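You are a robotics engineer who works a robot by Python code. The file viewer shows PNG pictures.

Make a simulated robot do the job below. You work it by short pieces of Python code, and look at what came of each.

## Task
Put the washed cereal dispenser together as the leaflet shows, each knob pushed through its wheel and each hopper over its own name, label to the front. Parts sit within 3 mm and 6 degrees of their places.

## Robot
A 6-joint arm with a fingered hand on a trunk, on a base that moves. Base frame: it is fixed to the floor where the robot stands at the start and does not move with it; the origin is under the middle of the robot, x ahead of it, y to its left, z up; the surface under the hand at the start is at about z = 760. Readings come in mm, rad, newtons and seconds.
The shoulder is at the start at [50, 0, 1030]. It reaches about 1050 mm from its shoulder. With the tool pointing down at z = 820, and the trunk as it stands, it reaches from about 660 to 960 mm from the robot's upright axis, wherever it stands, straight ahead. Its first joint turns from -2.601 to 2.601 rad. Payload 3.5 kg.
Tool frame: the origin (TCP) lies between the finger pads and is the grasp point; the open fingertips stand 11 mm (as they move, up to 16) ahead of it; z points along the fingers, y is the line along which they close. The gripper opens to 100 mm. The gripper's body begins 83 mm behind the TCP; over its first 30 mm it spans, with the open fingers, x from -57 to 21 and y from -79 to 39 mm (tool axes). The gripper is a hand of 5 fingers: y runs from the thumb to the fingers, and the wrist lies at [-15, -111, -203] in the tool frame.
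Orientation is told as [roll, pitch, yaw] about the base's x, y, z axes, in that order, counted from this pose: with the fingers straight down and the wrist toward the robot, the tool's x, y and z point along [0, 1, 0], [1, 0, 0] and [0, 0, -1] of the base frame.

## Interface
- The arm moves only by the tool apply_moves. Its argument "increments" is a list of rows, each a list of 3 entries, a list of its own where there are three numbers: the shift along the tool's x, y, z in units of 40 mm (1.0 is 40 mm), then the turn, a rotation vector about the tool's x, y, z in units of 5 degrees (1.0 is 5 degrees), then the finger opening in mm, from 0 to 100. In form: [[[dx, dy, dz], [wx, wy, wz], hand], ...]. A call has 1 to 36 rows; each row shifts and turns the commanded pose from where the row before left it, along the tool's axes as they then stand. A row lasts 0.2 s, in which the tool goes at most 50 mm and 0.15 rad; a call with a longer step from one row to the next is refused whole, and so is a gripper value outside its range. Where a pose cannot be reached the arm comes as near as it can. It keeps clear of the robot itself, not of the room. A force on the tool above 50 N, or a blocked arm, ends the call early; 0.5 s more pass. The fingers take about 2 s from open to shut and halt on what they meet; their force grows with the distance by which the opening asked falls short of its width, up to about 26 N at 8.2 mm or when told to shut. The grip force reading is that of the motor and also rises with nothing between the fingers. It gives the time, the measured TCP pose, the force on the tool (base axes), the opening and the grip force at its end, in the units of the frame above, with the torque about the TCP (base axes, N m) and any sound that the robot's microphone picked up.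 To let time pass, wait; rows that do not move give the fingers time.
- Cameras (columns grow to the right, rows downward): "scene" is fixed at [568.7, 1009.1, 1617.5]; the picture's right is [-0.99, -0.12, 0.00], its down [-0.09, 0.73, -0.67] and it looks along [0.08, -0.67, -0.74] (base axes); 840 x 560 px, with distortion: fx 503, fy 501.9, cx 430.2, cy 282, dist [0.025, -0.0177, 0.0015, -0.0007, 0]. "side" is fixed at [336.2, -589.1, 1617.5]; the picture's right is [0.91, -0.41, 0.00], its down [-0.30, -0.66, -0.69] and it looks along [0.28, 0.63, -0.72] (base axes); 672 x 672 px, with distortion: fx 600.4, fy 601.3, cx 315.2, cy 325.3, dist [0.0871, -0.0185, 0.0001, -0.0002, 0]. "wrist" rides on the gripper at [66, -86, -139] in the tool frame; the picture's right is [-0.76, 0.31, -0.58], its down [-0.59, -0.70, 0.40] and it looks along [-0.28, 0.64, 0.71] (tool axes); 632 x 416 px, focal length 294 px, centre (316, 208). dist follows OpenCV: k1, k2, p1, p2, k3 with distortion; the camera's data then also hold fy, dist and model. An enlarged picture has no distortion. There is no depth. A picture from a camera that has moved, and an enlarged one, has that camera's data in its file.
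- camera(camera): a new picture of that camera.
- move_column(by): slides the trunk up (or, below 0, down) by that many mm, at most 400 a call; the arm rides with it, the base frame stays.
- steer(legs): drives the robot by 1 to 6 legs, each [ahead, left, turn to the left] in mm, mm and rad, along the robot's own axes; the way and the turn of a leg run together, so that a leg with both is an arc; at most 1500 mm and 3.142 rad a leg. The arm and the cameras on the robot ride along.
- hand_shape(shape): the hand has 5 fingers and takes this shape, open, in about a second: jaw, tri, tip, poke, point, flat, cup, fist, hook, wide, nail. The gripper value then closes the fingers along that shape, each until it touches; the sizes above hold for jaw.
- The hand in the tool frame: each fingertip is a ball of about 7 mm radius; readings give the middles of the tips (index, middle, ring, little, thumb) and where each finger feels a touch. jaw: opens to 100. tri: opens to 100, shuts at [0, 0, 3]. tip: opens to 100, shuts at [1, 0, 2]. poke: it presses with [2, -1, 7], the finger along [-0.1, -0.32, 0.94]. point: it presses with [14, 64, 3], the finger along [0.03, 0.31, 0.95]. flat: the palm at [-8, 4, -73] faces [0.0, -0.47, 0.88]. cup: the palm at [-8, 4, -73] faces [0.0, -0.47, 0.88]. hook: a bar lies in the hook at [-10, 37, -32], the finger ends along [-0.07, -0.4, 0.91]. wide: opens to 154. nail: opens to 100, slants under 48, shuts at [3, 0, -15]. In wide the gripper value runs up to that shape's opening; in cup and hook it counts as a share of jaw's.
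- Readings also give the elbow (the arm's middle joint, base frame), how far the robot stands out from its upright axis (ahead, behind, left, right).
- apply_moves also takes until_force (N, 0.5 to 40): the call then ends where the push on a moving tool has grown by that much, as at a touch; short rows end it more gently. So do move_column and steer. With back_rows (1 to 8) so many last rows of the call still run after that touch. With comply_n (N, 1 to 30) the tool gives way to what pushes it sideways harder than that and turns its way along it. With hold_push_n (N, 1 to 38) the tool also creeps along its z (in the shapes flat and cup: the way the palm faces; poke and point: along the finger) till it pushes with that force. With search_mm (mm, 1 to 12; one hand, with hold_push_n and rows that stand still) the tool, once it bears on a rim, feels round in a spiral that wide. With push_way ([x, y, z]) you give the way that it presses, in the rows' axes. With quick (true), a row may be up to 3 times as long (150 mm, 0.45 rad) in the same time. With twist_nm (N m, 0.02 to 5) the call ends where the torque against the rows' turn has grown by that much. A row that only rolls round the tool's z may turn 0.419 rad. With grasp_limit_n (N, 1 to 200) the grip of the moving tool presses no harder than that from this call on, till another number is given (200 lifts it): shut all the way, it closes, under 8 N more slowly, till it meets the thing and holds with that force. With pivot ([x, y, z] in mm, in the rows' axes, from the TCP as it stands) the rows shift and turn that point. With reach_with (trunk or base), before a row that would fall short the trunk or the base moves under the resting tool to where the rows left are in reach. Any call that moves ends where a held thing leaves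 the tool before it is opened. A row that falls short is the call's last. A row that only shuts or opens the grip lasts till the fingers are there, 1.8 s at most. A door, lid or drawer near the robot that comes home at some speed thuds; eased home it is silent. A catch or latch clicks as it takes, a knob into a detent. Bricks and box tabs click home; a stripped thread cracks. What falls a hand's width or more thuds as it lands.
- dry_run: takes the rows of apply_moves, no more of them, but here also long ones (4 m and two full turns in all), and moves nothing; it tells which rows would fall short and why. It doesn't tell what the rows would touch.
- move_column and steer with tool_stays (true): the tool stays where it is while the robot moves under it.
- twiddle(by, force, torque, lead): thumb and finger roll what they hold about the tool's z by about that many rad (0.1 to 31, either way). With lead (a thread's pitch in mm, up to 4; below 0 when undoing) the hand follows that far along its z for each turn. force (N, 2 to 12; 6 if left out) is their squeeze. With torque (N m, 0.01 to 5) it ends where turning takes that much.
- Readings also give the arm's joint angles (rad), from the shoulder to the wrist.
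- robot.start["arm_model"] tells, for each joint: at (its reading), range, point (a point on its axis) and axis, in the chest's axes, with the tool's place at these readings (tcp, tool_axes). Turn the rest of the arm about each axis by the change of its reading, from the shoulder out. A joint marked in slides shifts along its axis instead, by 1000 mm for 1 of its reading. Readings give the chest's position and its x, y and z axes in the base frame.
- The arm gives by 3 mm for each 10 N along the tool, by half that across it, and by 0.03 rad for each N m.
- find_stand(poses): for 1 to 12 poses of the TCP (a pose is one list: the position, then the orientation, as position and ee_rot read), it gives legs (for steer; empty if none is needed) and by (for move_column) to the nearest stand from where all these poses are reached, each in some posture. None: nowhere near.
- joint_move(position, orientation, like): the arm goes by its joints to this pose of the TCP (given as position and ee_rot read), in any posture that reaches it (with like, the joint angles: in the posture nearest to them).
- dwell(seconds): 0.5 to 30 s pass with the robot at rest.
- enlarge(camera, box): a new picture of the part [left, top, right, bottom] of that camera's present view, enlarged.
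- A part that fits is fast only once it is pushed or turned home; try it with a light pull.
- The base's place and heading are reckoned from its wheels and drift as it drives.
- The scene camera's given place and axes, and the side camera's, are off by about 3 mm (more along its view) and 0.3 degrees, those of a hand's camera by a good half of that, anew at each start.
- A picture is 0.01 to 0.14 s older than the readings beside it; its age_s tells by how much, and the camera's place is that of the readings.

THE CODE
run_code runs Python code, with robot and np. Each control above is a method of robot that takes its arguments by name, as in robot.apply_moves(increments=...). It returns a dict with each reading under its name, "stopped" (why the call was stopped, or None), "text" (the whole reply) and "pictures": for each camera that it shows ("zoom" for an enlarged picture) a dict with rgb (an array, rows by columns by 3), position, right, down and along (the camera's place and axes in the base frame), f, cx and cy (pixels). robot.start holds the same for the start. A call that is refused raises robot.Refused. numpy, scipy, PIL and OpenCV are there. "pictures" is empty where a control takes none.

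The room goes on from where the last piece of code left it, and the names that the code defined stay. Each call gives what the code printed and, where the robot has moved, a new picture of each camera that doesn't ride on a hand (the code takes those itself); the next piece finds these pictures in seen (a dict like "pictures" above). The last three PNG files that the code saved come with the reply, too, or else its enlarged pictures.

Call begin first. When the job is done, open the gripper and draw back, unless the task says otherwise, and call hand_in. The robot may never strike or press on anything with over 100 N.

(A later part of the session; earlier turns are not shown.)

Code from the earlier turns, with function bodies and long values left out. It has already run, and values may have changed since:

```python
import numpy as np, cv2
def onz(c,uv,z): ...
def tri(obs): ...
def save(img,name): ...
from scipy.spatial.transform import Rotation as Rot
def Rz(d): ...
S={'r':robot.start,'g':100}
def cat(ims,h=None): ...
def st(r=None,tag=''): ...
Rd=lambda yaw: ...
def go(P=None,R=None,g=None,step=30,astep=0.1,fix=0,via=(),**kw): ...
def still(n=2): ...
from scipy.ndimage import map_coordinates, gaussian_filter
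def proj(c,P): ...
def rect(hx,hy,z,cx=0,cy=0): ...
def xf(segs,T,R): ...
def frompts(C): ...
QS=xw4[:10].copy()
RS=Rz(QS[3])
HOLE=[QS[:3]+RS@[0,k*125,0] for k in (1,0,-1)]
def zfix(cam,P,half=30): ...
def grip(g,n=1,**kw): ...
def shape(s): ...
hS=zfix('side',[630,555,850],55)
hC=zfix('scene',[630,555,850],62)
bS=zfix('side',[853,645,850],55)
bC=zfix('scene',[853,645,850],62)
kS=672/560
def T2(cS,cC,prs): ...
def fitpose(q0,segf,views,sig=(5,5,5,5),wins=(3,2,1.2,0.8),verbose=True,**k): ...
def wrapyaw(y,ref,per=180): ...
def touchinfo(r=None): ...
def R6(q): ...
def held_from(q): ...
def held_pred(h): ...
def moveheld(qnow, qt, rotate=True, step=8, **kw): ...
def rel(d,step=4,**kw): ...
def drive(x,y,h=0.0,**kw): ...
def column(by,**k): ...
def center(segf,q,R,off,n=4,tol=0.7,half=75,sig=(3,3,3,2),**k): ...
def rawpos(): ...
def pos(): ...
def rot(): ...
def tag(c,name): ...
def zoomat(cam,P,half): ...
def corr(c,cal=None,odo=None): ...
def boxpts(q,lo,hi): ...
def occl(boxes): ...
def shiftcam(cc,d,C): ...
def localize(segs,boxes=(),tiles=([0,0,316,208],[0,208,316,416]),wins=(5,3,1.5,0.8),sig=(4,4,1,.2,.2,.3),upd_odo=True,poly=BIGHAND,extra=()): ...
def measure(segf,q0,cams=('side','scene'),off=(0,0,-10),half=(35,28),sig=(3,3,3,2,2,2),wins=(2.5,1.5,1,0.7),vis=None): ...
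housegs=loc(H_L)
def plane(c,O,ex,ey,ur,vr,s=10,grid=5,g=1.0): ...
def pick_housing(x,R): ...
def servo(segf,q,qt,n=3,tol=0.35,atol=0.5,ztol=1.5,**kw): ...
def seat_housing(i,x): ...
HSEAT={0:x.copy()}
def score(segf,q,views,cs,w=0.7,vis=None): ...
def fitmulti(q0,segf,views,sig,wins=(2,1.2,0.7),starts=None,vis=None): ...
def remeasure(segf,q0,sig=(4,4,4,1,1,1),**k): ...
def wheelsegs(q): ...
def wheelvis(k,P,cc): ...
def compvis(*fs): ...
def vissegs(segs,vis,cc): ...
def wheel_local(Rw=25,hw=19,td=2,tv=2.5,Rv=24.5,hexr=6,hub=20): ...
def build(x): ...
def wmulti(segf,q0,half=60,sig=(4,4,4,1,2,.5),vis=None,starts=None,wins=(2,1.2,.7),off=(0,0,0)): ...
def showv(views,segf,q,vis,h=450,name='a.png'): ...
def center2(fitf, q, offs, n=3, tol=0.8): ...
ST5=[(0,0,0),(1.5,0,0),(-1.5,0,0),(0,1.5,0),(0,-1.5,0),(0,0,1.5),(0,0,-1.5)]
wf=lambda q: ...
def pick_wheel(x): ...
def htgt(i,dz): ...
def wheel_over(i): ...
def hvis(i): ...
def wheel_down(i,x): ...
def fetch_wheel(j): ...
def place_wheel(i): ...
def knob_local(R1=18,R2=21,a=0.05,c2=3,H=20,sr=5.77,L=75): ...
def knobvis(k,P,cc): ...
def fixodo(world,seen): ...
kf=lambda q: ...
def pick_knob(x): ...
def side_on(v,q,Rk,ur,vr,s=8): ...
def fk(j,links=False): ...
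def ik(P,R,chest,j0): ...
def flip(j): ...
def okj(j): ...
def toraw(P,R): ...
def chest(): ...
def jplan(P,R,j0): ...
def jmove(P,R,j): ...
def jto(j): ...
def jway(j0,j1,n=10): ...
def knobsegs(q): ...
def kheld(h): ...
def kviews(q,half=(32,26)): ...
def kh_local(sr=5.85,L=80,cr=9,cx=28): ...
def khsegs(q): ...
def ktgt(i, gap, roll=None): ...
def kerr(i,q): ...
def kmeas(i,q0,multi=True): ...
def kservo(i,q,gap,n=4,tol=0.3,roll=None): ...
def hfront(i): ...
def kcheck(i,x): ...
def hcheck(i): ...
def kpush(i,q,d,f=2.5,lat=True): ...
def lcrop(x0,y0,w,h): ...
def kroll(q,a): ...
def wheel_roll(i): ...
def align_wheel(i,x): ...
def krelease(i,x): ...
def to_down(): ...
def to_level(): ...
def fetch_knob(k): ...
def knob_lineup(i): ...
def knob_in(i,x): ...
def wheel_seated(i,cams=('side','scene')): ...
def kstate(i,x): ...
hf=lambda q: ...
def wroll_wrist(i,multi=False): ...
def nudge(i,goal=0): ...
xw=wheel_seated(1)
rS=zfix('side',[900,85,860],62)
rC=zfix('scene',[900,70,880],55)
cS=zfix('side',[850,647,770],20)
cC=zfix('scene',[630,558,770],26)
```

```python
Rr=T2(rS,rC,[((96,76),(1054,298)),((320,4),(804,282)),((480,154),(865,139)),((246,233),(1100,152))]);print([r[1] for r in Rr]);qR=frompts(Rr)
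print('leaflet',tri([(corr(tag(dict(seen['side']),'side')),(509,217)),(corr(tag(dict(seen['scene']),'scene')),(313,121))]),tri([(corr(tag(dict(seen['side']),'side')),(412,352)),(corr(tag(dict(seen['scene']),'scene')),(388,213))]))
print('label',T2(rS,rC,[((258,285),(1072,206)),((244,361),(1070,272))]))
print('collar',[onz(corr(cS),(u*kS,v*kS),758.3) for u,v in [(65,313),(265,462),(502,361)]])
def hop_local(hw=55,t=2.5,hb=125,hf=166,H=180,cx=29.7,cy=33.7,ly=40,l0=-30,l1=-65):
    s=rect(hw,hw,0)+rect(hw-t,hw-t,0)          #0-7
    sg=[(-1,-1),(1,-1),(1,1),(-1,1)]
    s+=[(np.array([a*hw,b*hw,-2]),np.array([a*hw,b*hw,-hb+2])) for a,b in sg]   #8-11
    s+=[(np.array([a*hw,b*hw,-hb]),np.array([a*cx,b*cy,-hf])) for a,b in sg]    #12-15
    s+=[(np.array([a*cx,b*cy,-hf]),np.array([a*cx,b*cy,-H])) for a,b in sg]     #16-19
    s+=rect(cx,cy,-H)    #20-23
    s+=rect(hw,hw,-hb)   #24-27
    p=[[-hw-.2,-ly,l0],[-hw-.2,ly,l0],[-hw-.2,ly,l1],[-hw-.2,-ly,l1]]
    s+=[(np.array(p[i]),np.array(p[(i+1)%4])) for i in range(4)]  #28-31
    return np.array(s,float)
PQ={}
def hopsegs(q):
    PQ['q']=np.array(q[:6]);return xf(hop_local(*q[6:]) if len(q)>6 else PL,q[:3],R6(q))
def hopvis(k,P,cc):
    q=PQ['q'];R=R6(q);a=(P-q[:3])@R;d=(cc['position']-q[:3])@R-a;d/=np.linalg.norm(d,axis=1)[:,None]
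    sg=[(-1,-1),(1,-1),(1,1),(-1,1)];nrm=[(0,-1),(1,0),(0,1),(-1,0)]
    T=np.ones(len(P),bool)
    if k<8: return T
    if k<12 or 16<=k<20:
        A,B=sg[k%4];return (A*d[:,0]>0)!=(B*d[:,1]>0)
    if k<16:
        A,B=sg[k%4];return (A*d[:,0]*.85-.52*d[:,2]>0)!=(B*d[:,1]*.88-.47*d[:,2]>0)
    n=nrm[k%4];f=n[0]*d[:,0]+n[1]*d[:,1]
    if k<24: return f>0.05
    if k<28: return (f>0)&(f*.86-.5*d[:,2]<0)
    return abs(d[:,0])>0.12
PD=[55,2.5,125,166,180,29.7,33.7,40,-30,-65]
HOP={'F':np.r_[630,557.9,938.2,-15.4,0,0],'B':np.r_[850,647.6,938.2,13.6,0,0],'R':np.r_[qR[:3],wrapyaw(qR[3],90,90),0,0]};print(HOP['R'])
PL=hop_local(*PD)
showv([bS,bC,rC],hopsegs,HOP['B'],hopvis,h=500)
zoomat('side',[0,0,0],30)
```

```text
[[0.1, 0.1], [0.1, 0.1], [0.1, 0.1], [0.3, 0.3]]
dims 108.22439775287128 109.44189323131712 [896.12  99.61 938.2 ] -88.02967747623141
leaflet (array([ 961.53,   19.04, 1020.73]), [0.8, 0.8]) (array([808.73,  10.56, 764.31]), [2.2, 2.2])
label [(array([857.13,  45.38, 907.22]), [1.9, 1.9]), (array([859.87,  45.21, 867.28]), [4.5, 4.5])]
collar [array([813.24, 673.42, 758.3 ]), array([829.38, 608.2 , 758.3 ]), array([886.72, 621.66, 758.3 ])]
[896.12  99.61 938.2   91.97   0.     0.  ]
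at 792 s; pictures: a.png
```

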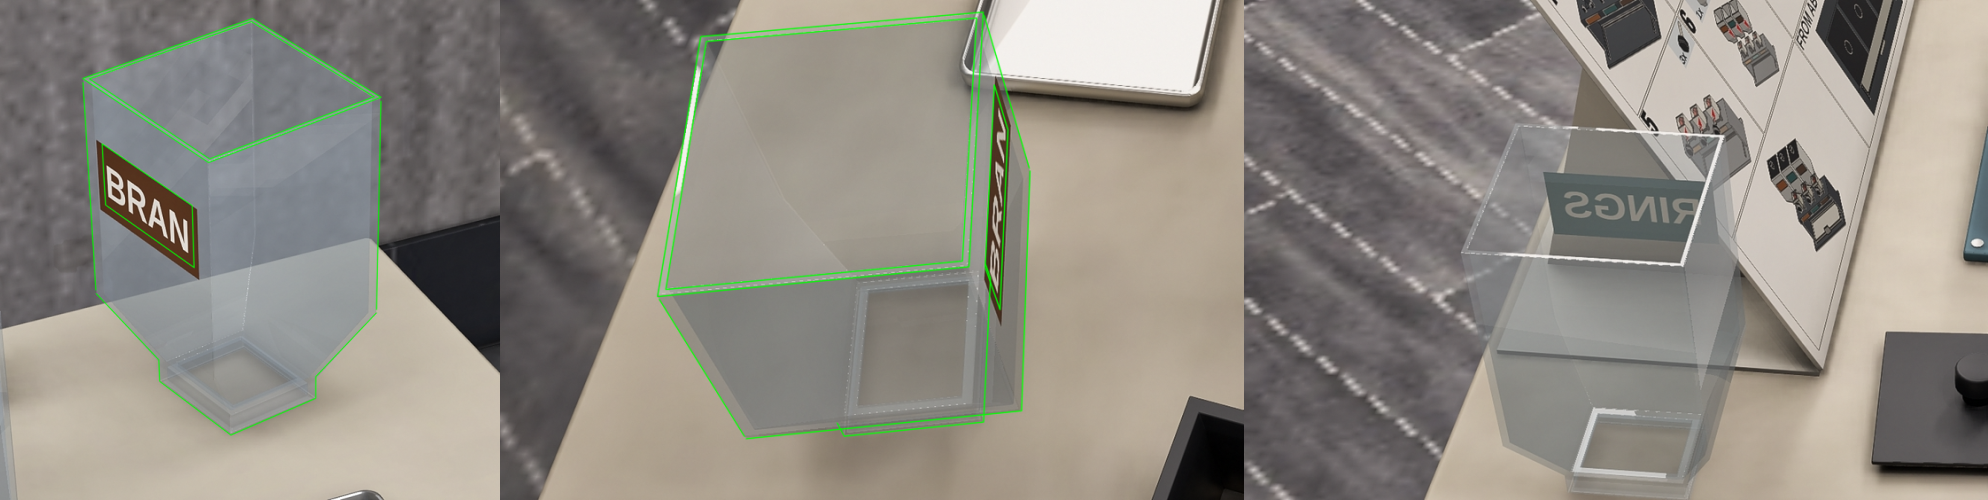

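```python
PD=[55,2.5,125,166,180,29.5,33.5,45,-30,-70]
x,Es=fitpose(np.r_[HOP['B'],PD],hopsegs,[bS,bC,cS],sig=[2,2,2,1,.1,.1,1,1,3,3,1,1,1,1,1,1],wins=(2,1.2,.8,.6),vis=hopvis,thr=1.0);print(x)
x2,Es=fitpose(np.r_[HOP['F'],PD],hopsegs,[hS,hC,cC],sig=[2,2,2,1,.1,.1,1,1,3,3,1,1,1,1,1,1],wins=(2,1.2,.8,.6),vis=hopvis,thr=1.0);print(x2)
PD=list((x[6:]+x2[6:])/2);PL=hop_local(*PD);HOP['B']=x[:6];HOP['F']=x2[:6]
HOP['R'],_=fitmulti(HOP['R'],hopsegs,[rS,rC],[2,2,1,1,.1,.1],vis=hopvis,starts=ST5);print(HOP['R'],S['sc'])
showv([rS,rC],hopsegs,HOP['R'],hopvis,h=400)
go([520,-100,1130])
drive(-10,110)
shape('wide')
for g in (154,135,120,110,100):
    r=grip(g,4);print(g,r['opening'],r['fingertips'])
grip(140,2)
```

```text
n,med [(528, 0.07), (548, 0.1), (65, 0.07)]
[849.95 647.48 938.11  13.42   0.04  -0.02  54.9    2.8  124.8  166.96 179.28  30.25  33.42  44.86 -30.06 -70.  ]
n,med [(398, 0.11), (546, 0.06), (202, 0.05)]
[629.54 558.12 938.25 -15.51   0.01  -0.    54.97   2.88 125.03 167.23 179.82  29.71  33.48  44.91 -30.31 -70.25]
[896.43  99.58 938.44  92.08   0.05   0.02] [796, 795, 795, 795, 794, 794, 794]
base [-11.7  104.8    0.02] None
154 153.9 [[5.7, 83.1, -20.4], [-10.4, 83.8, -16.2], [-27.5, 84.2, -18.6], [-47.0, 76.1, -42.6], [1.5, -84.6, -13.4]]
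135 135.4 [[6.8, 73.1, -12.2], [-10.7, 74.5, -7.7], [-26.9, 74.4, -10.4], [-44.9, 69.3, -33.2], [0.4, -75.5, -6.8]]
120 119.0 [[5.8, 65.0, -5.9], [-10.7, 66.5, -2.4], [-28.0, 66.4, -5.8], [-42.8, 63.4, -27.7], [-0.4, -68.3, -2.1]]
110 108.6 [[5.8, 60.8, -1.4], [-10.9, 61.9, 1.6], [-26.9, 62.0, -3.0], [-42.3, 58.8, -24.1], [0.0, -63.4, 0.1]]
100 101.4 [[5.7, 54.5, -0.3], [-11.3, 56.6, 3.5], [-26.8, 59.2, -0.4], [-42.8, 52.9, -21.6], [0.3, -59.6, 3.1]]
at 805 s; pictures: scene, side, a.png
```

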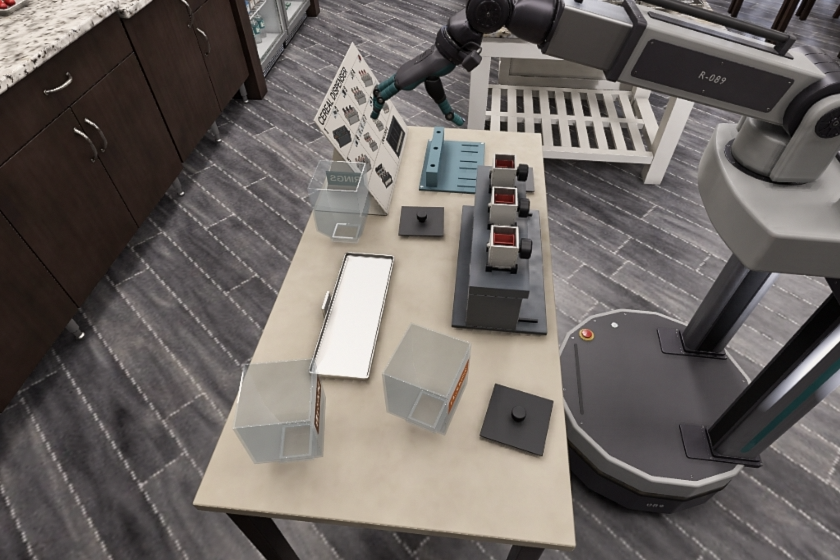

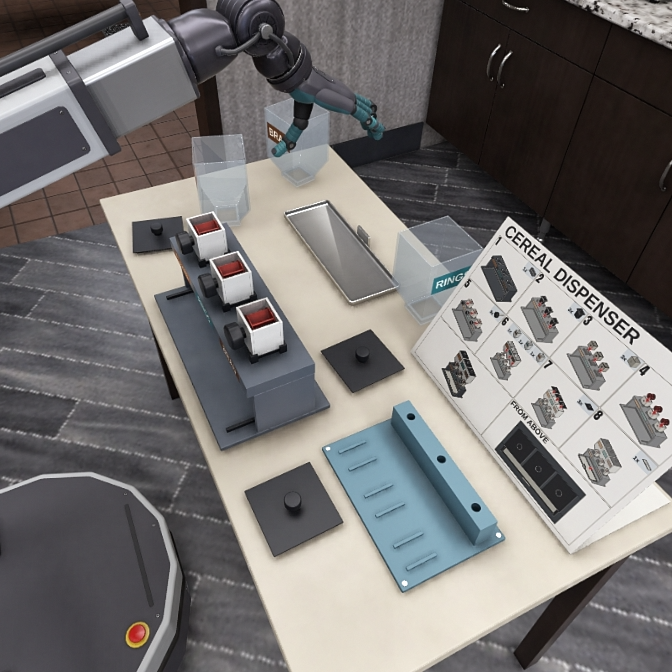

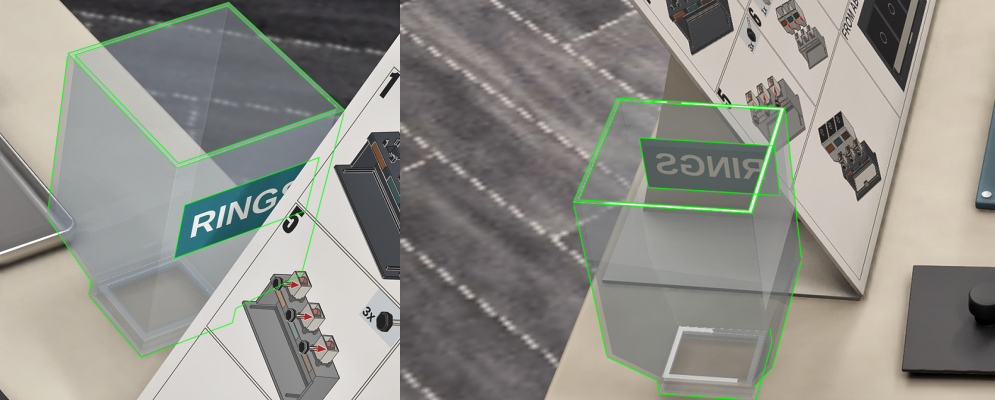

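```python
q=HOP['R'];Rg=Rd(q[3]-90)
go(q[:3]+[-60,25,130],Rg,g=140);go(q[:3]+[0,12,45],step=15,fix=1);still()
pf=lambda q,st=ST5,sig=(3,3,3,1,.5,.5),wins=(2,1.2,.7):wmulti(hopsegs,q,half=135,sig=sig,vis=hopvis,starts=st,off=(0,0,-30),wins=wins)
x=pf(q,st=None,sig=(6,6,3,1.5,.3,.3),wins=(4,2,1.2,.7));print(x-q,S['sc'])
showv([S['w'],zfix('scene',pos(),60)],hopsegs,x,hopvis,h=500)
```

```text
[-1.58  0.65  0.15  0.03  0.01  0.03] [315, 314, 313, 313, 247, 246, 232, 232, 229, 199, 180]
at 810 s; pictures: scene, side, a.png
```

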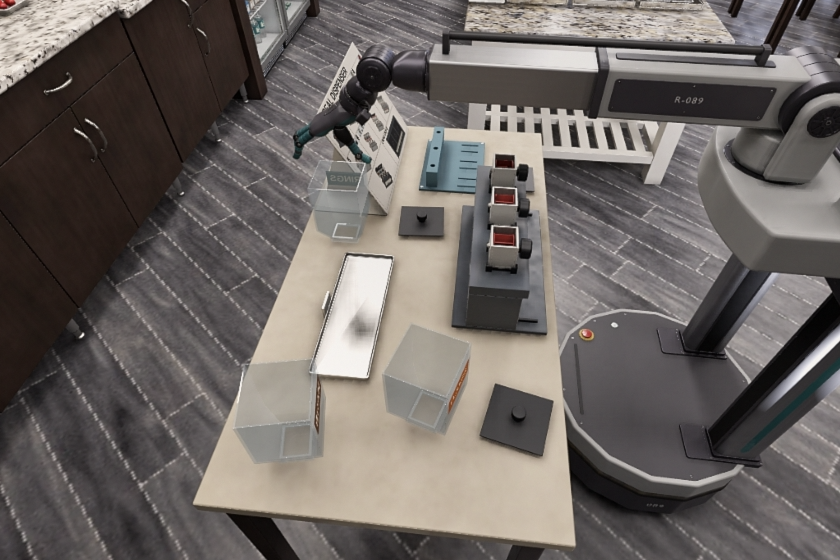

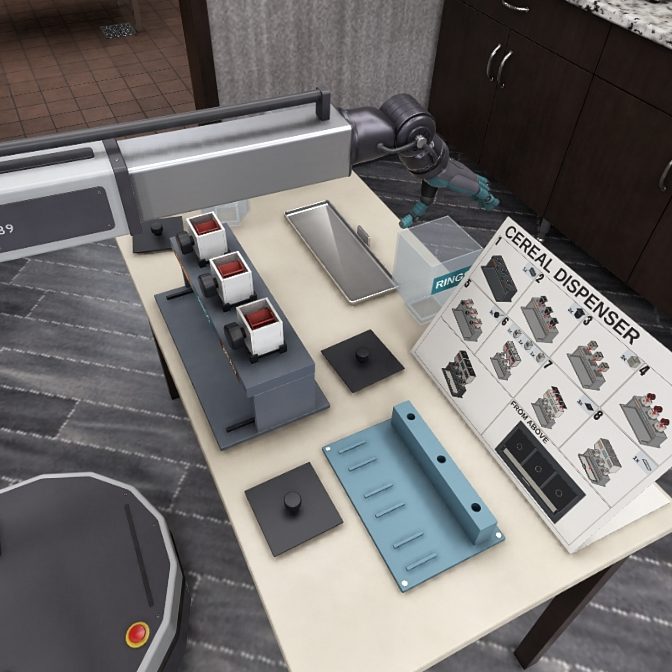

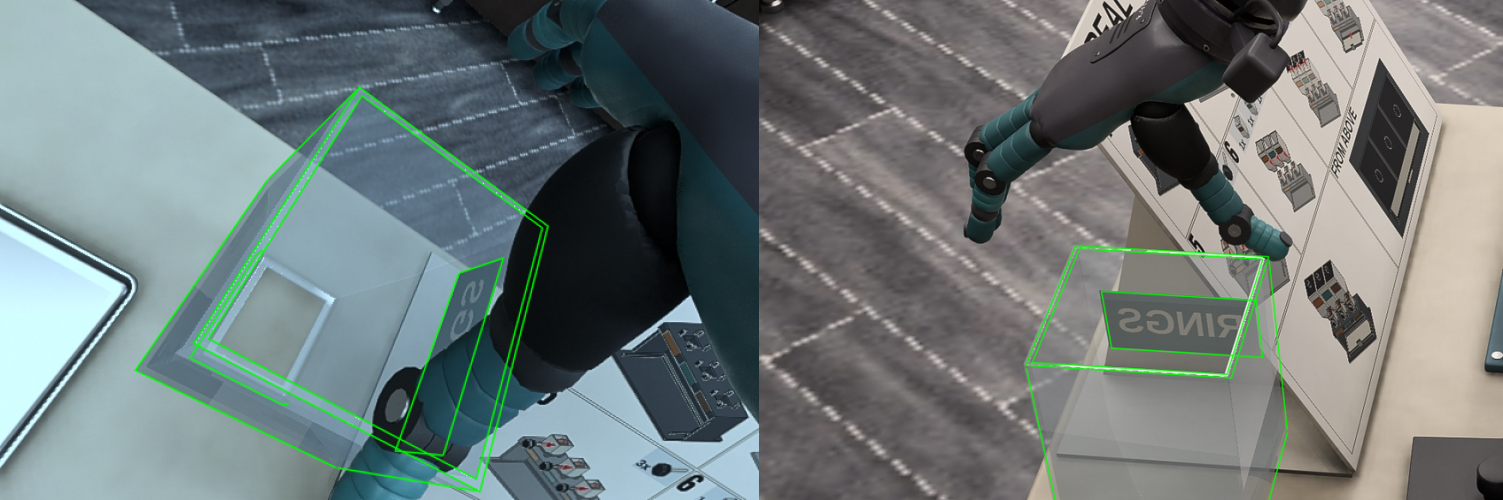

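```python
fixodo(q,x)
r=grip(110,4);print(r['fingertips'])
c=zfix('scene',pos()+[0,0,25],45)
T=np.array(r['fingertips'])
save(cat([plane(c,pos()+rot()@[3,0,0],rot()[:,1],-rot()[:,2],(-90,90),(-20,90),5,10,0.7)]),'a.png')
grip(138,2)
```

```text
[[6.4, 60.2, -2.8], [-10.6, 62.4, 0.5], [-26.6, 63.4, -2.1], [-42.7, 57.7, -23.3], [0.3, -63.1, 0.4]]
at 814 s; pictures: scene, side, a.png
```

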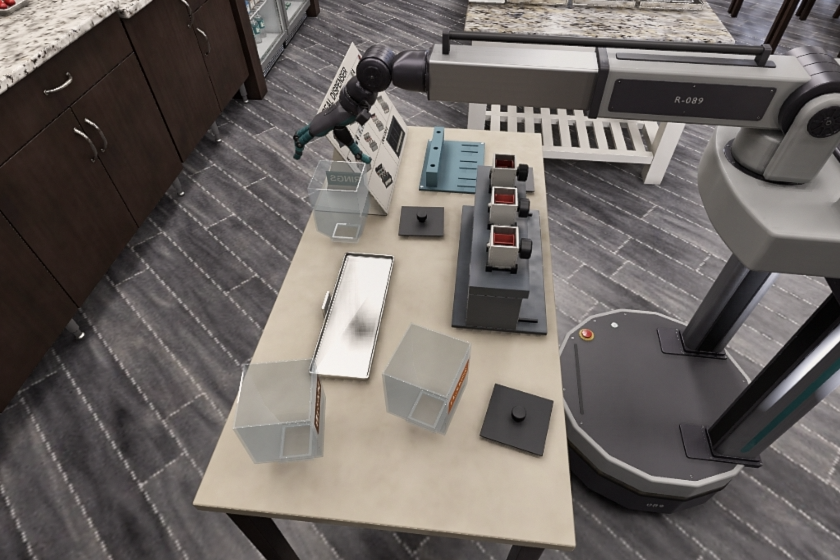

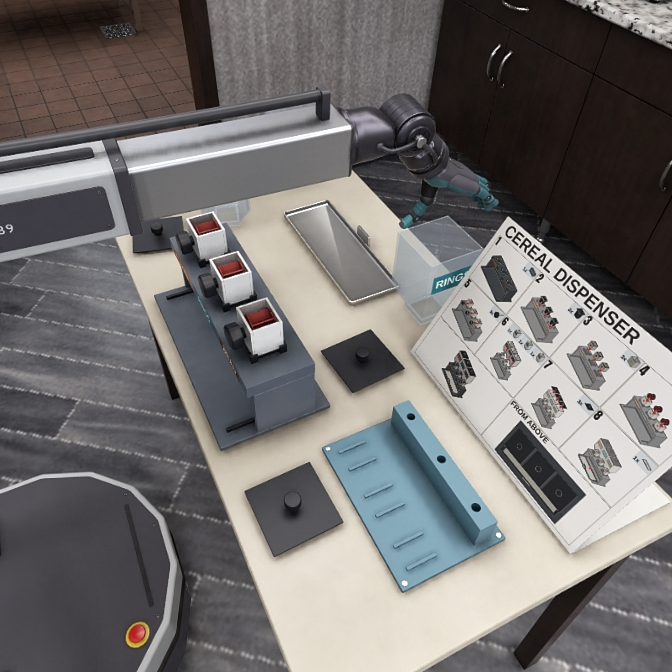

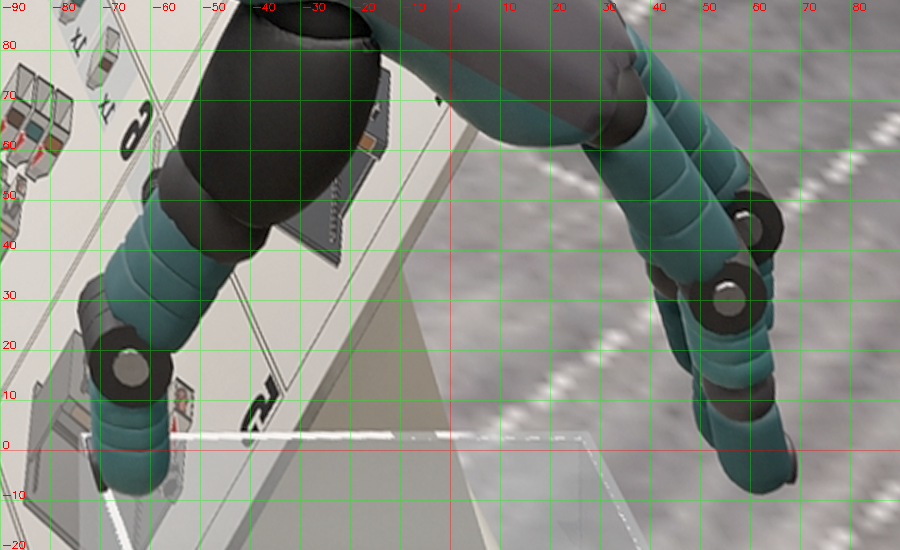

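```python
def pick_hopper(x,Rg):
    o=Rg@[8,0,0]
    x=center2(pf,x,[o+[0,0,12],o+[0,0,-12]],tol=1.2,n=2)
    grip(122,2);grip(116,2);r=grip(92,1,grasp_limit_n=16);still(4);st();print(touchinfo()[-2:])
    x=pf(x);h=held_from(x);print(h[0],x[3:],S['wq'])
    rel([0,0,12],step=2);r=still(4);print(r.get('mean force'),r['wrist_torque'])
    x=pf(held_pred(h),sig=(3,3,3,1.5,2,2));h=held_from(x);print(h[0],x[3:],S['wq']);st();print(touchinfo()[-1])
    return h
HELD=pick_hopper(q.copy(),Rg);x=held_pred(HELD)
showv([S['w'],zfix('scene',pos()-[0,0,60],65)],hopsegs,x,hopvis,h=450)
```

```text
c [0.68 0.79 1.24] (434, 0.12)
 c [1.54 0.14 0.05] (423, 0.11)
 p [896.6, 108.8, 927.3] e [0.1 0.2 2.1] F [-0.3, -0.8, 2.9] op 107.1 gf 15.8 stop None
['fingertips: [[5.9, 61.1, -2.4], [-10.6, 60.0, 2.8], [-27.2, 62.0, -1.9], [-43.1, 53.4, -19.8], [0.5, -61.5, 1.0]]', 'touch: [[6.5, 53.5, -12.8], [-10.7, 53.7, -12.2], [-28.0, 52.4, -12.6], -, [-1.1, -56.3, 0.8]]']
[ -8.09  -1.67 -10.7 ] [91.39 -0.05  0.  ] (382, 0.13)
[-0.1, -0.27, -2.32] [0.0, -0.01, -0.01]
[ -7.5   -1.05 -10.59] [91.29 -0.2  -0.66] (391, 0.11)
 p [897.5, 107.3, 937.6] e [0.1 0.2 2.1] F [-1.3, 0.3, -2.3] op 108.3 gf 15.9 stop None
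touch: [[6.9, 53.8, -13.0], [-10.7, 53.9, -11.8], [-28.4, 54.4, -11.1], -, [-0.2, -55.5, 1.2]]
at 827 s; pictures: scene, side, a.png
```

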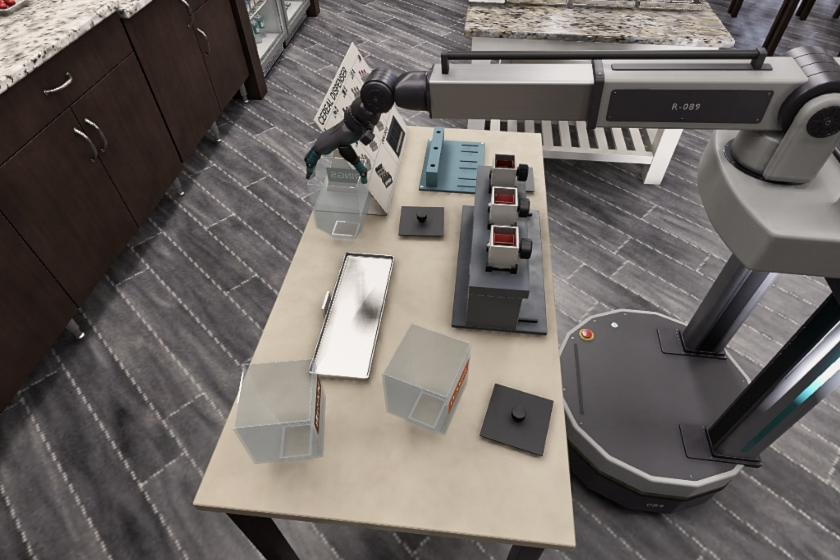

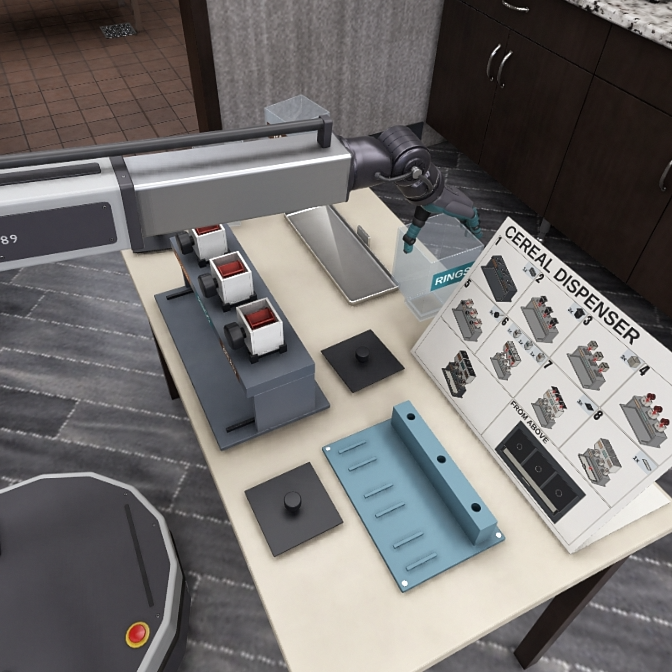

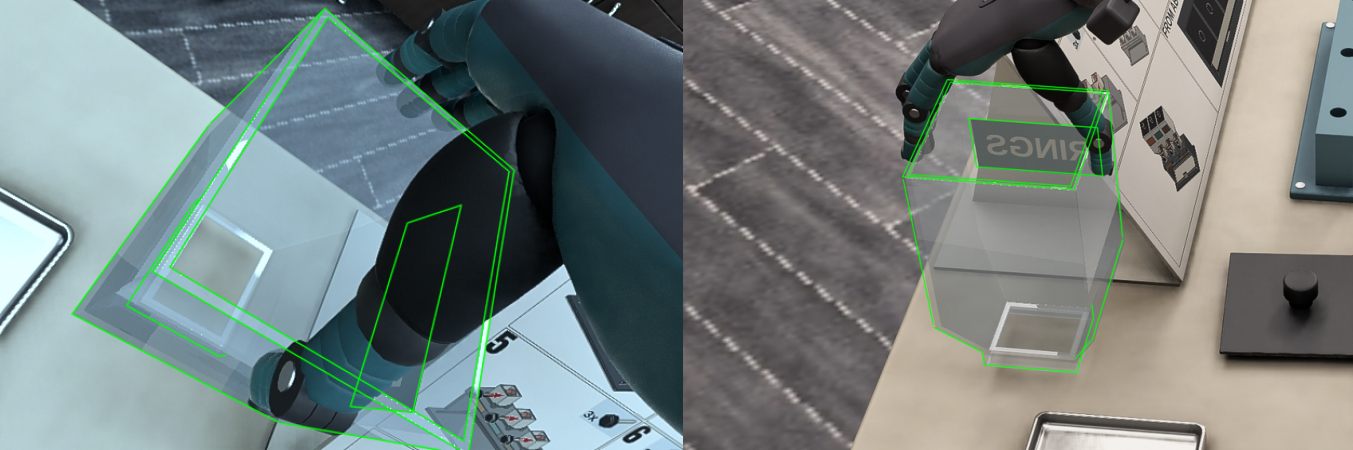

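```python
def hcheckheld():
    global HELD
    x=pf(held_pred(HELD),sig=(3,3,3,1.5,2,2));h=held_from(x)
    print('held',h[0],np.degrees(Rot.from_matrix(HELD[1].T@h[1]).as_rotvec()),S['wq'],touchinfo()[-1],S['r']['gripper_force']);HELD=h;return x
rel([-10,15,60],step=10);rel([-30,20,175],step=20);still(1);hcheckheld()
go([800,150,1175],Rd(-25),step=20,astep=.07)
drive(-120,230);still(1);hcheckheld()
def ptgt(i,dz): return np.r_[HSEAT[i][:3]+[0,0,180+dz],HSEAT[i][3],0,0]
moveheld(held_pred(HELD),ptgt(1,30),step=15,astep=.06);still(2);hcheckheld();st()
def pviews(q):
    return [zfix('side',q[:3]-[0,0,90],85),zfix('scene',q[:3]-[0,0,90],65),zfix('side',q[:3]-[0,0,180],35),zfix('scene',q[:3]-[0,0,180],28)]
q0=held_pred(HELD);V=pviews(q0)
x,Es=fitmulti(q0,hopsegs,V,(5,5,5,1.5,1.5,1.5),wins=(3,2,1.2,.7),vis=hopvis);print(x-ptgt(1,0),q0-ptgt(1,0),S['sc'])
showv(V,hopsegs,x,hopvis,h=400)
```

```text
held [-8.03 -2.05 -9.64] [ 0.11 -0.59  0.41] (390, 0.12) touch: [[7.4, 54.1, -12.1], [-11.4, 53.0, -12.3], [-27.7, 52.8, -12.5], -, [-1.1, -56.2, 1.1]] 15.9
base [-119.5   232.     -0.01] None
held [-6.32 -1.56 -9.62] [-0.   -0.19  0.13] (384, 0.09) touch: [[6.6, 54.0, -11.9], [-11.5, 54.0, -12.1], [-28.0, 52.7, -11.7], -, [-0.1, -56.8, -0.7]] 16.5
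held [ -7.23  -2.31 -10.3 ] [ 0.19 -0.59 -0.62] (401, 0.1) touch: [[7.2, 53.5, -11.8], [-10.7, 52.8, -11.9], [-27.8, 53.4, -10.5], -, [-0.8, -56.2, -0.4]] 15.6
 p [528.9, 157.3, 1165.5] e [ -1.5  -0.1 -87.8] F [-0.9, -0.8, -2.3] op 107.5 gf 15.6 stop None
[-2.45  2.76 31.2  -0.54 -0.24 -0.43] [-0.71 -0.28 31.93 -0.31 -0.14 -0.43] [804, 803, 803, 803, 776, 673, 569, 461, 430, 426, 362]
at 841 s; pictures: scene, side, a.png
```

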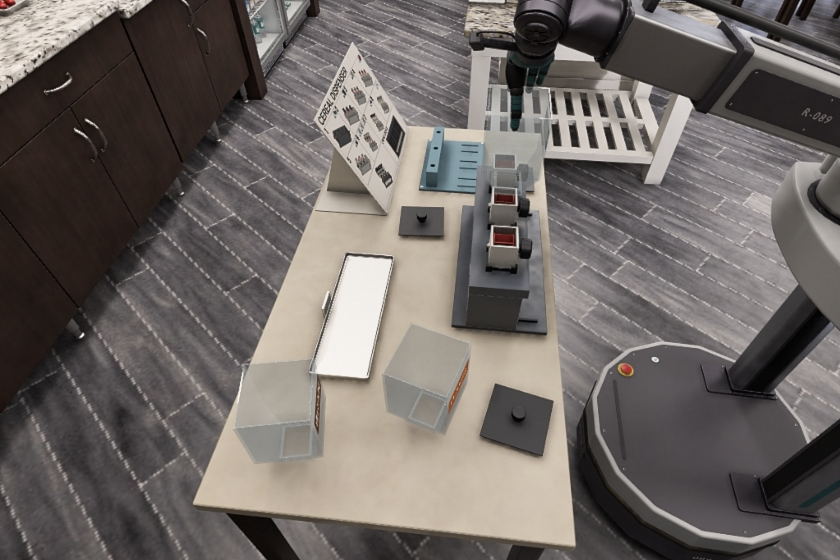

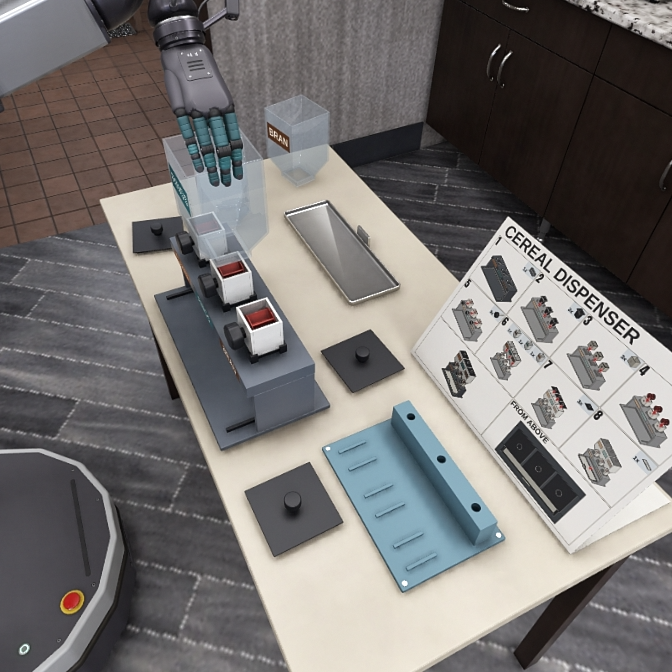

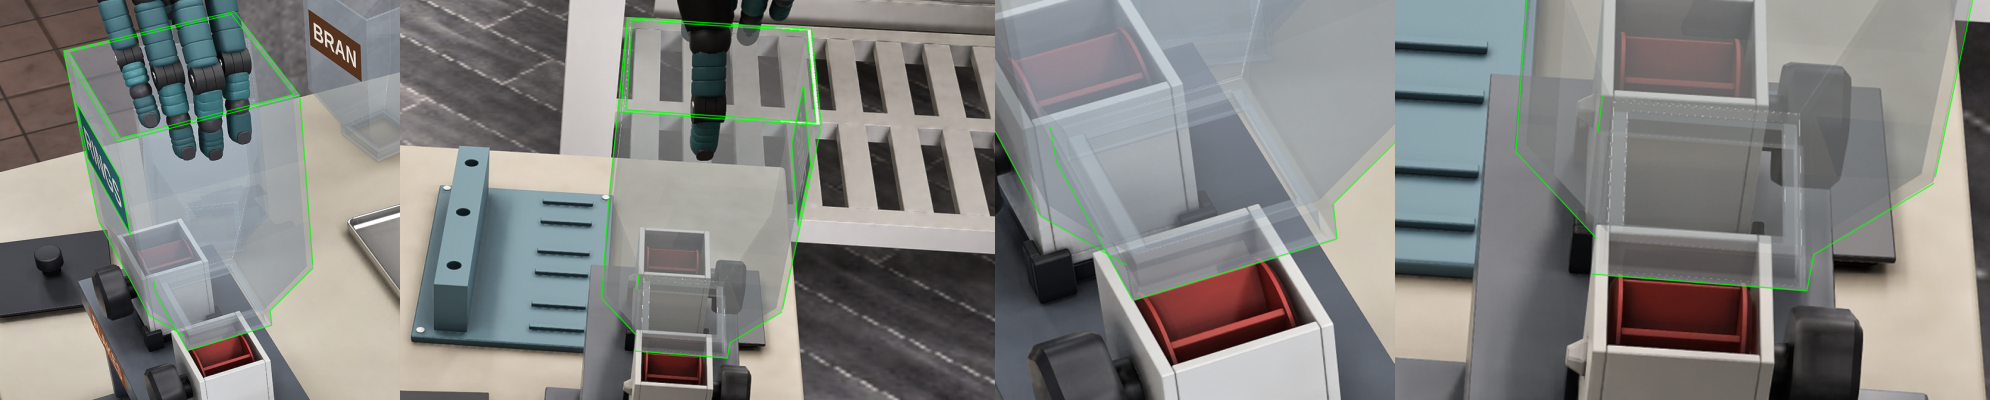

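```python
def perr(i,q):
    R=Rz(HSEAT[i][3]);b=R.T@(q[:3]+R6(q)@[0,0,-180]-HSEAT[i][:3]);return np.r_[b,q[3]-HSEAT[i][3],q[4],q[5]]
PV={'vis':hopvis}
def pmeas(q0,starts=ST5,sig=(3,3,3,1,1,1)):
    V=pviews(q0);S['V']=V
    x,Es=fitmulti(q0,hopsegs,V,sig,wins=(2,1.2,.7),vis=PV['vis'],starts=starts);return x
def pservo(i,q,dz,n=5,tol=0.3):
    for j in range(n):
        e=perr(i,q)-[0,0,dz,0,0,0];qt=ptgt(i,dz)
        if np.abs(e[3:]).max()>0.4: moveheld(q,qt,step=6);qn=qt
        else:
            d=-Rz(HSEAT[i][3])@(e[:3]*np.where(abs(e[:3])>1.5,1,.7));rel(d,step=6);qn=q.copy();qn[:3]+=d
        still(2);q=pmeas(qn);e=perr(i,q);print(' collar',e,S['sc'][:3],S['r']['wrist_force'])
        if np.abs(e[:2]).max()<tol and abs(e[2]-dz)<1.5 and np.abs(e[3:]).max()<0.5: break
    return q
x=pservo(1,x,14,n=1);x=pservo(1,x,4,n=5,tol=0.35)
showv(S['V'][2:],hopsegs,x,hopvis,h=500)
```

```text
collar [ 1.7   1.36 14.16  0.38  0.18 -0.75] [860, 859, 859] [-0.4, 0.3, -2.3]
 collar [ 0.67 -0.4   3.7  -0.18  0.04 -0.29] [827, 827, 827] [-0.4, 0.2, -1.9]
 collar [ 0.67 -0.39  3.71 -0.2   0.03 -0.29] [840, 840, 839] [-0.6, -0.6, -3.6]
 collar [-3.96 -0.93  3.73 -0.33 -0.03  0.75] [833, 460, 455] [0.0, 0.1, -2.5]
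 collar [ 0.38  0.13  3.71  0.36  0.03 -0.19] [811, 810, 810] [0.5, 0.1, -2.3]
 collar [ 1.59  0.21  3.62  0.43  0.08 -0.61] [863, 861, 860] [0.4, -0.2, -4.0]
at 848 s; pictures: scene, side, a.png
```

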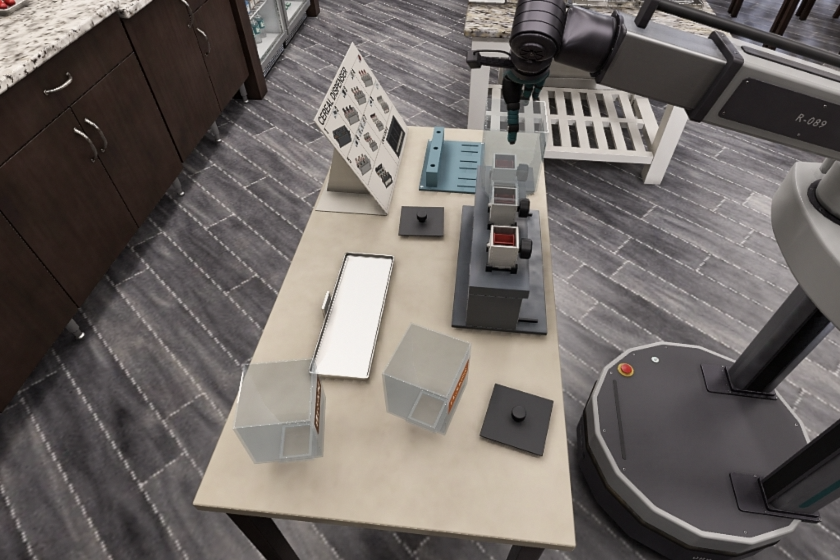

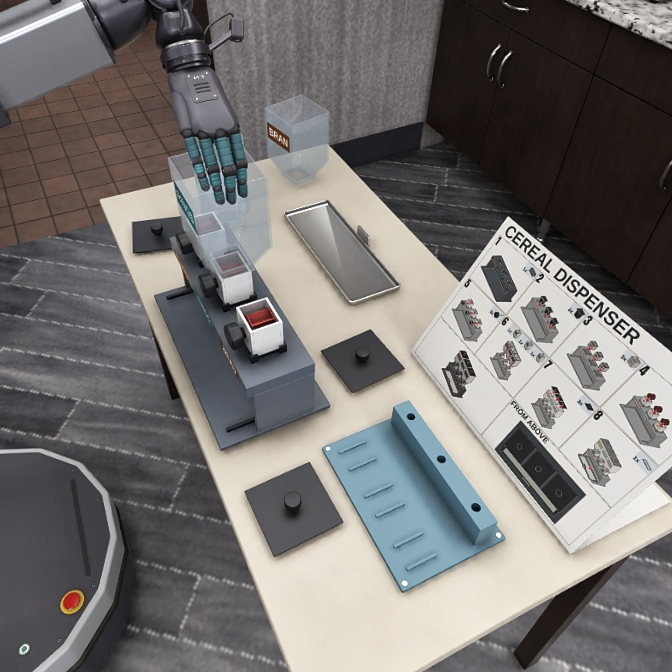

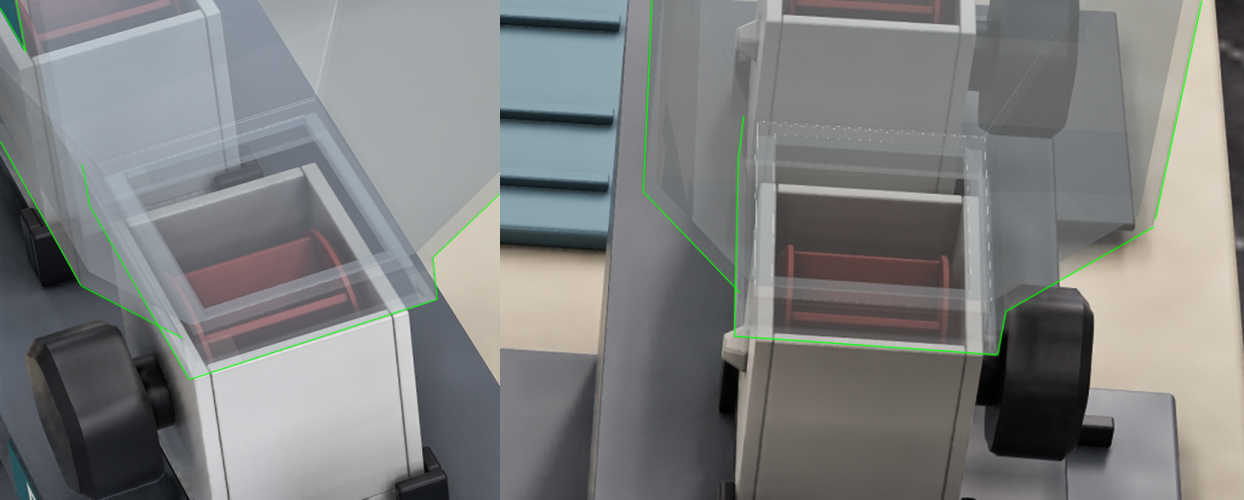

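```python
def pshift(i,q,dz,n=6,tol=0.4,gain=0.6):
    for j in range(n):
        e=perr(i,q)-[0,0,dz,0,0,0]
        if np.abs(e[:2]).max()<tol and abs(e[2])<1.3: break
        d=-Rz(HSEAT[i][3])@(e[:3]*np.r_[gain,gain,0.8]);rel(d,step=1.5);qn=q.copy();qn[:3]+=d
        still(2);q=pmeas(qn);print(' collar',perr(i,q),S['sc'][:2])
    return q
def pdown(i,q,d,f=2.5):
    p0=pos();r=rel([0,0,-d],step=1,until_force=f);stp=r['stopped'];qn=q.copy();qn[2]+=pos()[2]-p0[2] if stp else -d
    r=still(3);q=pmeas(qn);print('down',perr(i,q),S['sc'][:2],'stop' if stp else '',r.get('mean force'));return q,stp
x=pshift(1,x,2.5)
if np.abs(perr(1,x)[:2]).max()<0.6:
    x,stp=pdown(1,x,6)
    if perr(1,x)[2]<-1.5: x,stp=pdown(1,x,13,f=3.5)
showv(S['V'][2:],hopsegs,x,hopvis,h=450)
```

```text
collar [ 0.17  0.93  2.68  0.07  0.35 -0.28] [760, 759]
 collar [-1.68  1.01  2.73  0.36  0.39  0.24] [901, 901]
 collar [-0.86 -0.19  2.15  0.4   0.45  0.25] [856, 856]
 collar [-0.87 -0.15  2.14  0.39  0.46  0.25] [864, 864]
 collar [ 0.76  0.44  3.36  0.3   0.38 -0.07] [835, 835]
 collar [ 0.42  0.27  2.59  0.29  0.39 -0.08] [854, 853]
down [ 0.51  0.38 -3.63  0.08  0.38 -0.19] [836, 835]  [0.32, -0.05, -2.46]
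down [-0.89 -0.93 -9.75  0.29  0.33 -0.01] [865, 865] stop [0.28, 0.06, -0.97]
at 859 s; pictures: scene, side, a.png
```

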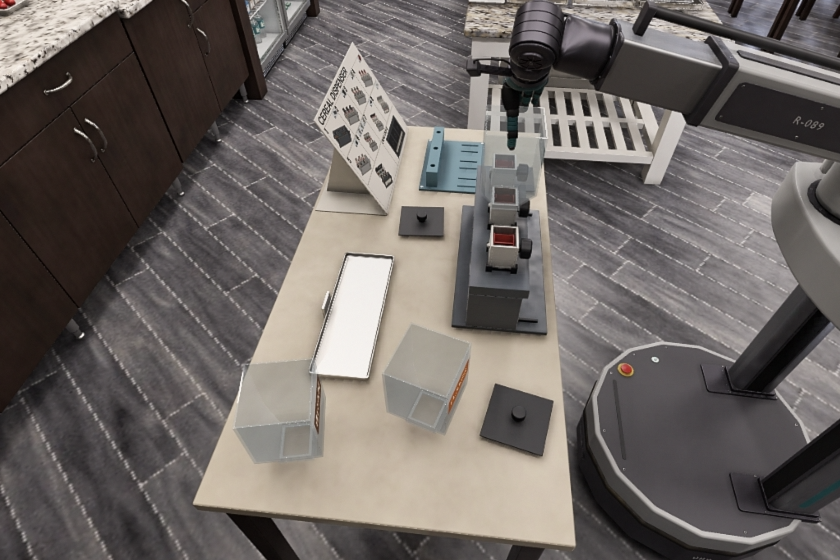

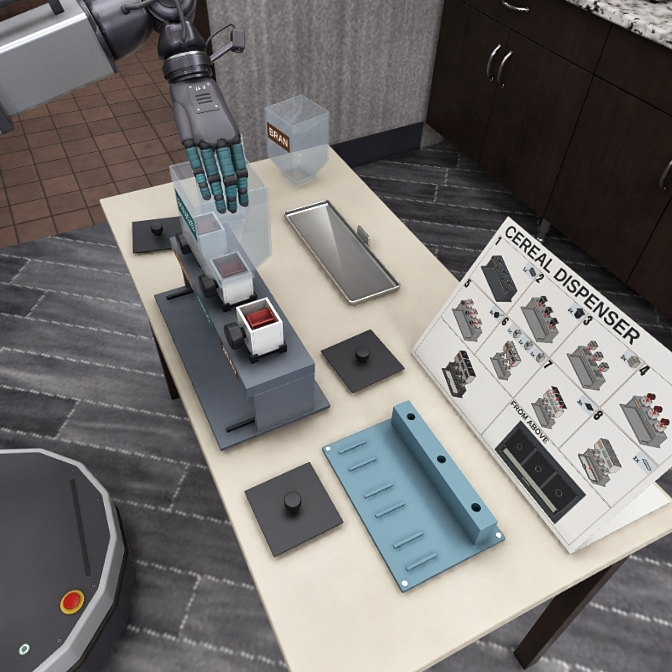

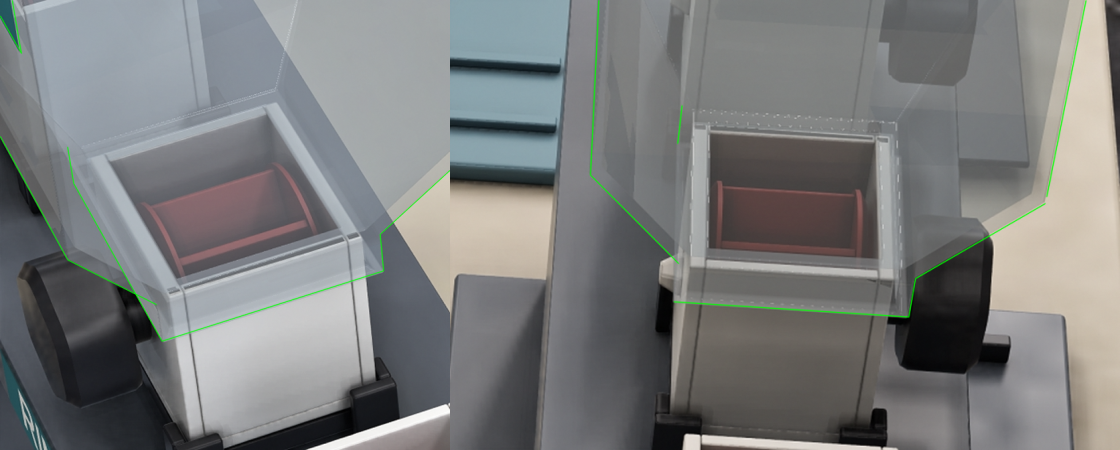

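```python
def prelease(i,x):
    rel([0,0,-0.5])
    for g in (100,104,108,112,118,128,138): grip(g,1)
    still(2);print(touchinfo()[-1]);r=rel([0,0,25],step=3,until_force=3);st();rel([0,0,40],step=15)
    x=pmeas(x);print('final',perr(i,x),x-np.r_[HOLE[i]+[0,0,236],QS[3],0,0],S['sc'][:2]);showv(S['V'],hopsegs,x,hopvis,h=350);return x
PSEAT={1:prelease(1,x)}
```

```text
fingertips: [[7.1, 74.0, -13.0], [-11.0, 75.6, -8.9], [-27.6, 76.3, -13.3], [-44.4, 70.2, -36.1], [-0.3, -77.2, -9.0]]
 p [531.7, 154.9, 1147.4] e [ -1.8   0.3 -87.3] F [0.0, -0.6, 0.1] op 137.3 gf 0.0 stop None
final [-0.54 -1.03 -9.84 -0.12  0.02  0.02] [ 0.1  -0.46  0.13 -0.    0.02  0.02] [905, 899]
at 868 s; pictures: scene, side, a.png
```

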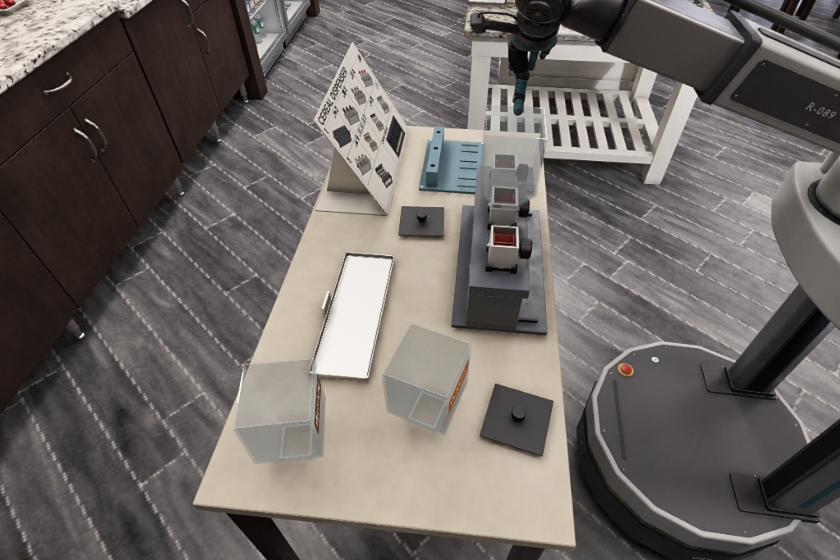

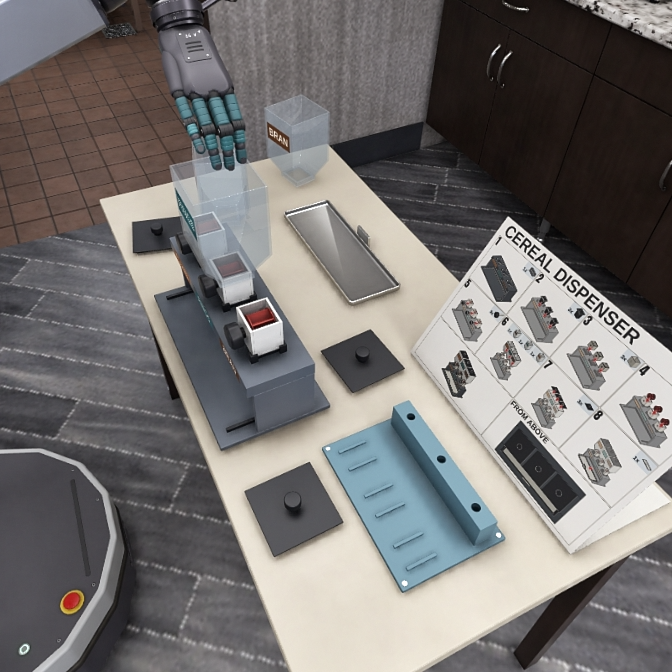

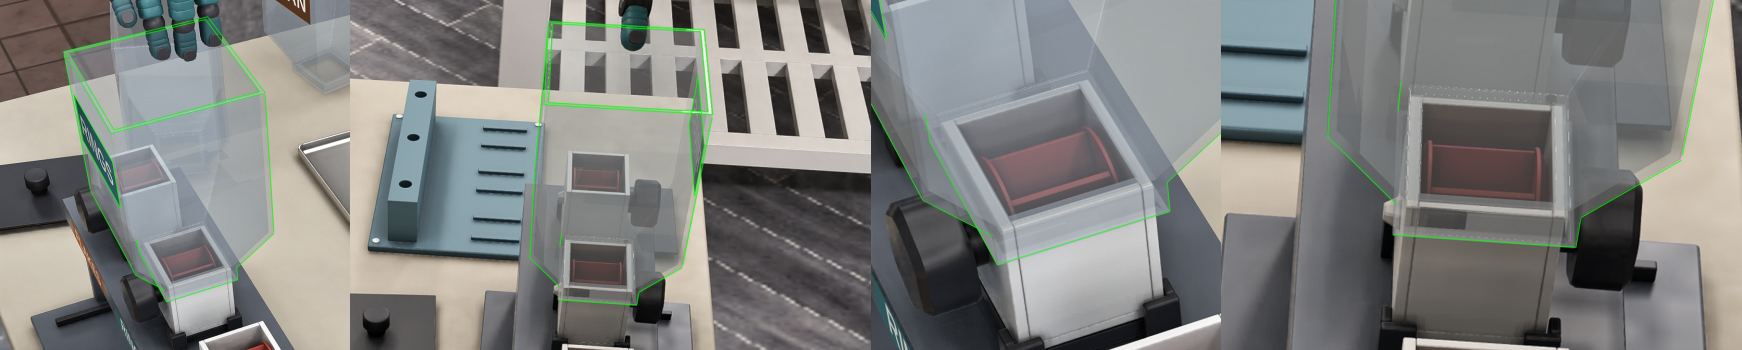

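```python
import inspect
st()
```

```text
 p [530.0, 155.1, 1189.5] e [ -1.8   0.5 -87.5] F [0.0, 0.0, 0.3] op 137.3 gf 0.0 stop None
at 868 s; pictures: none, as the robot has not moved
```

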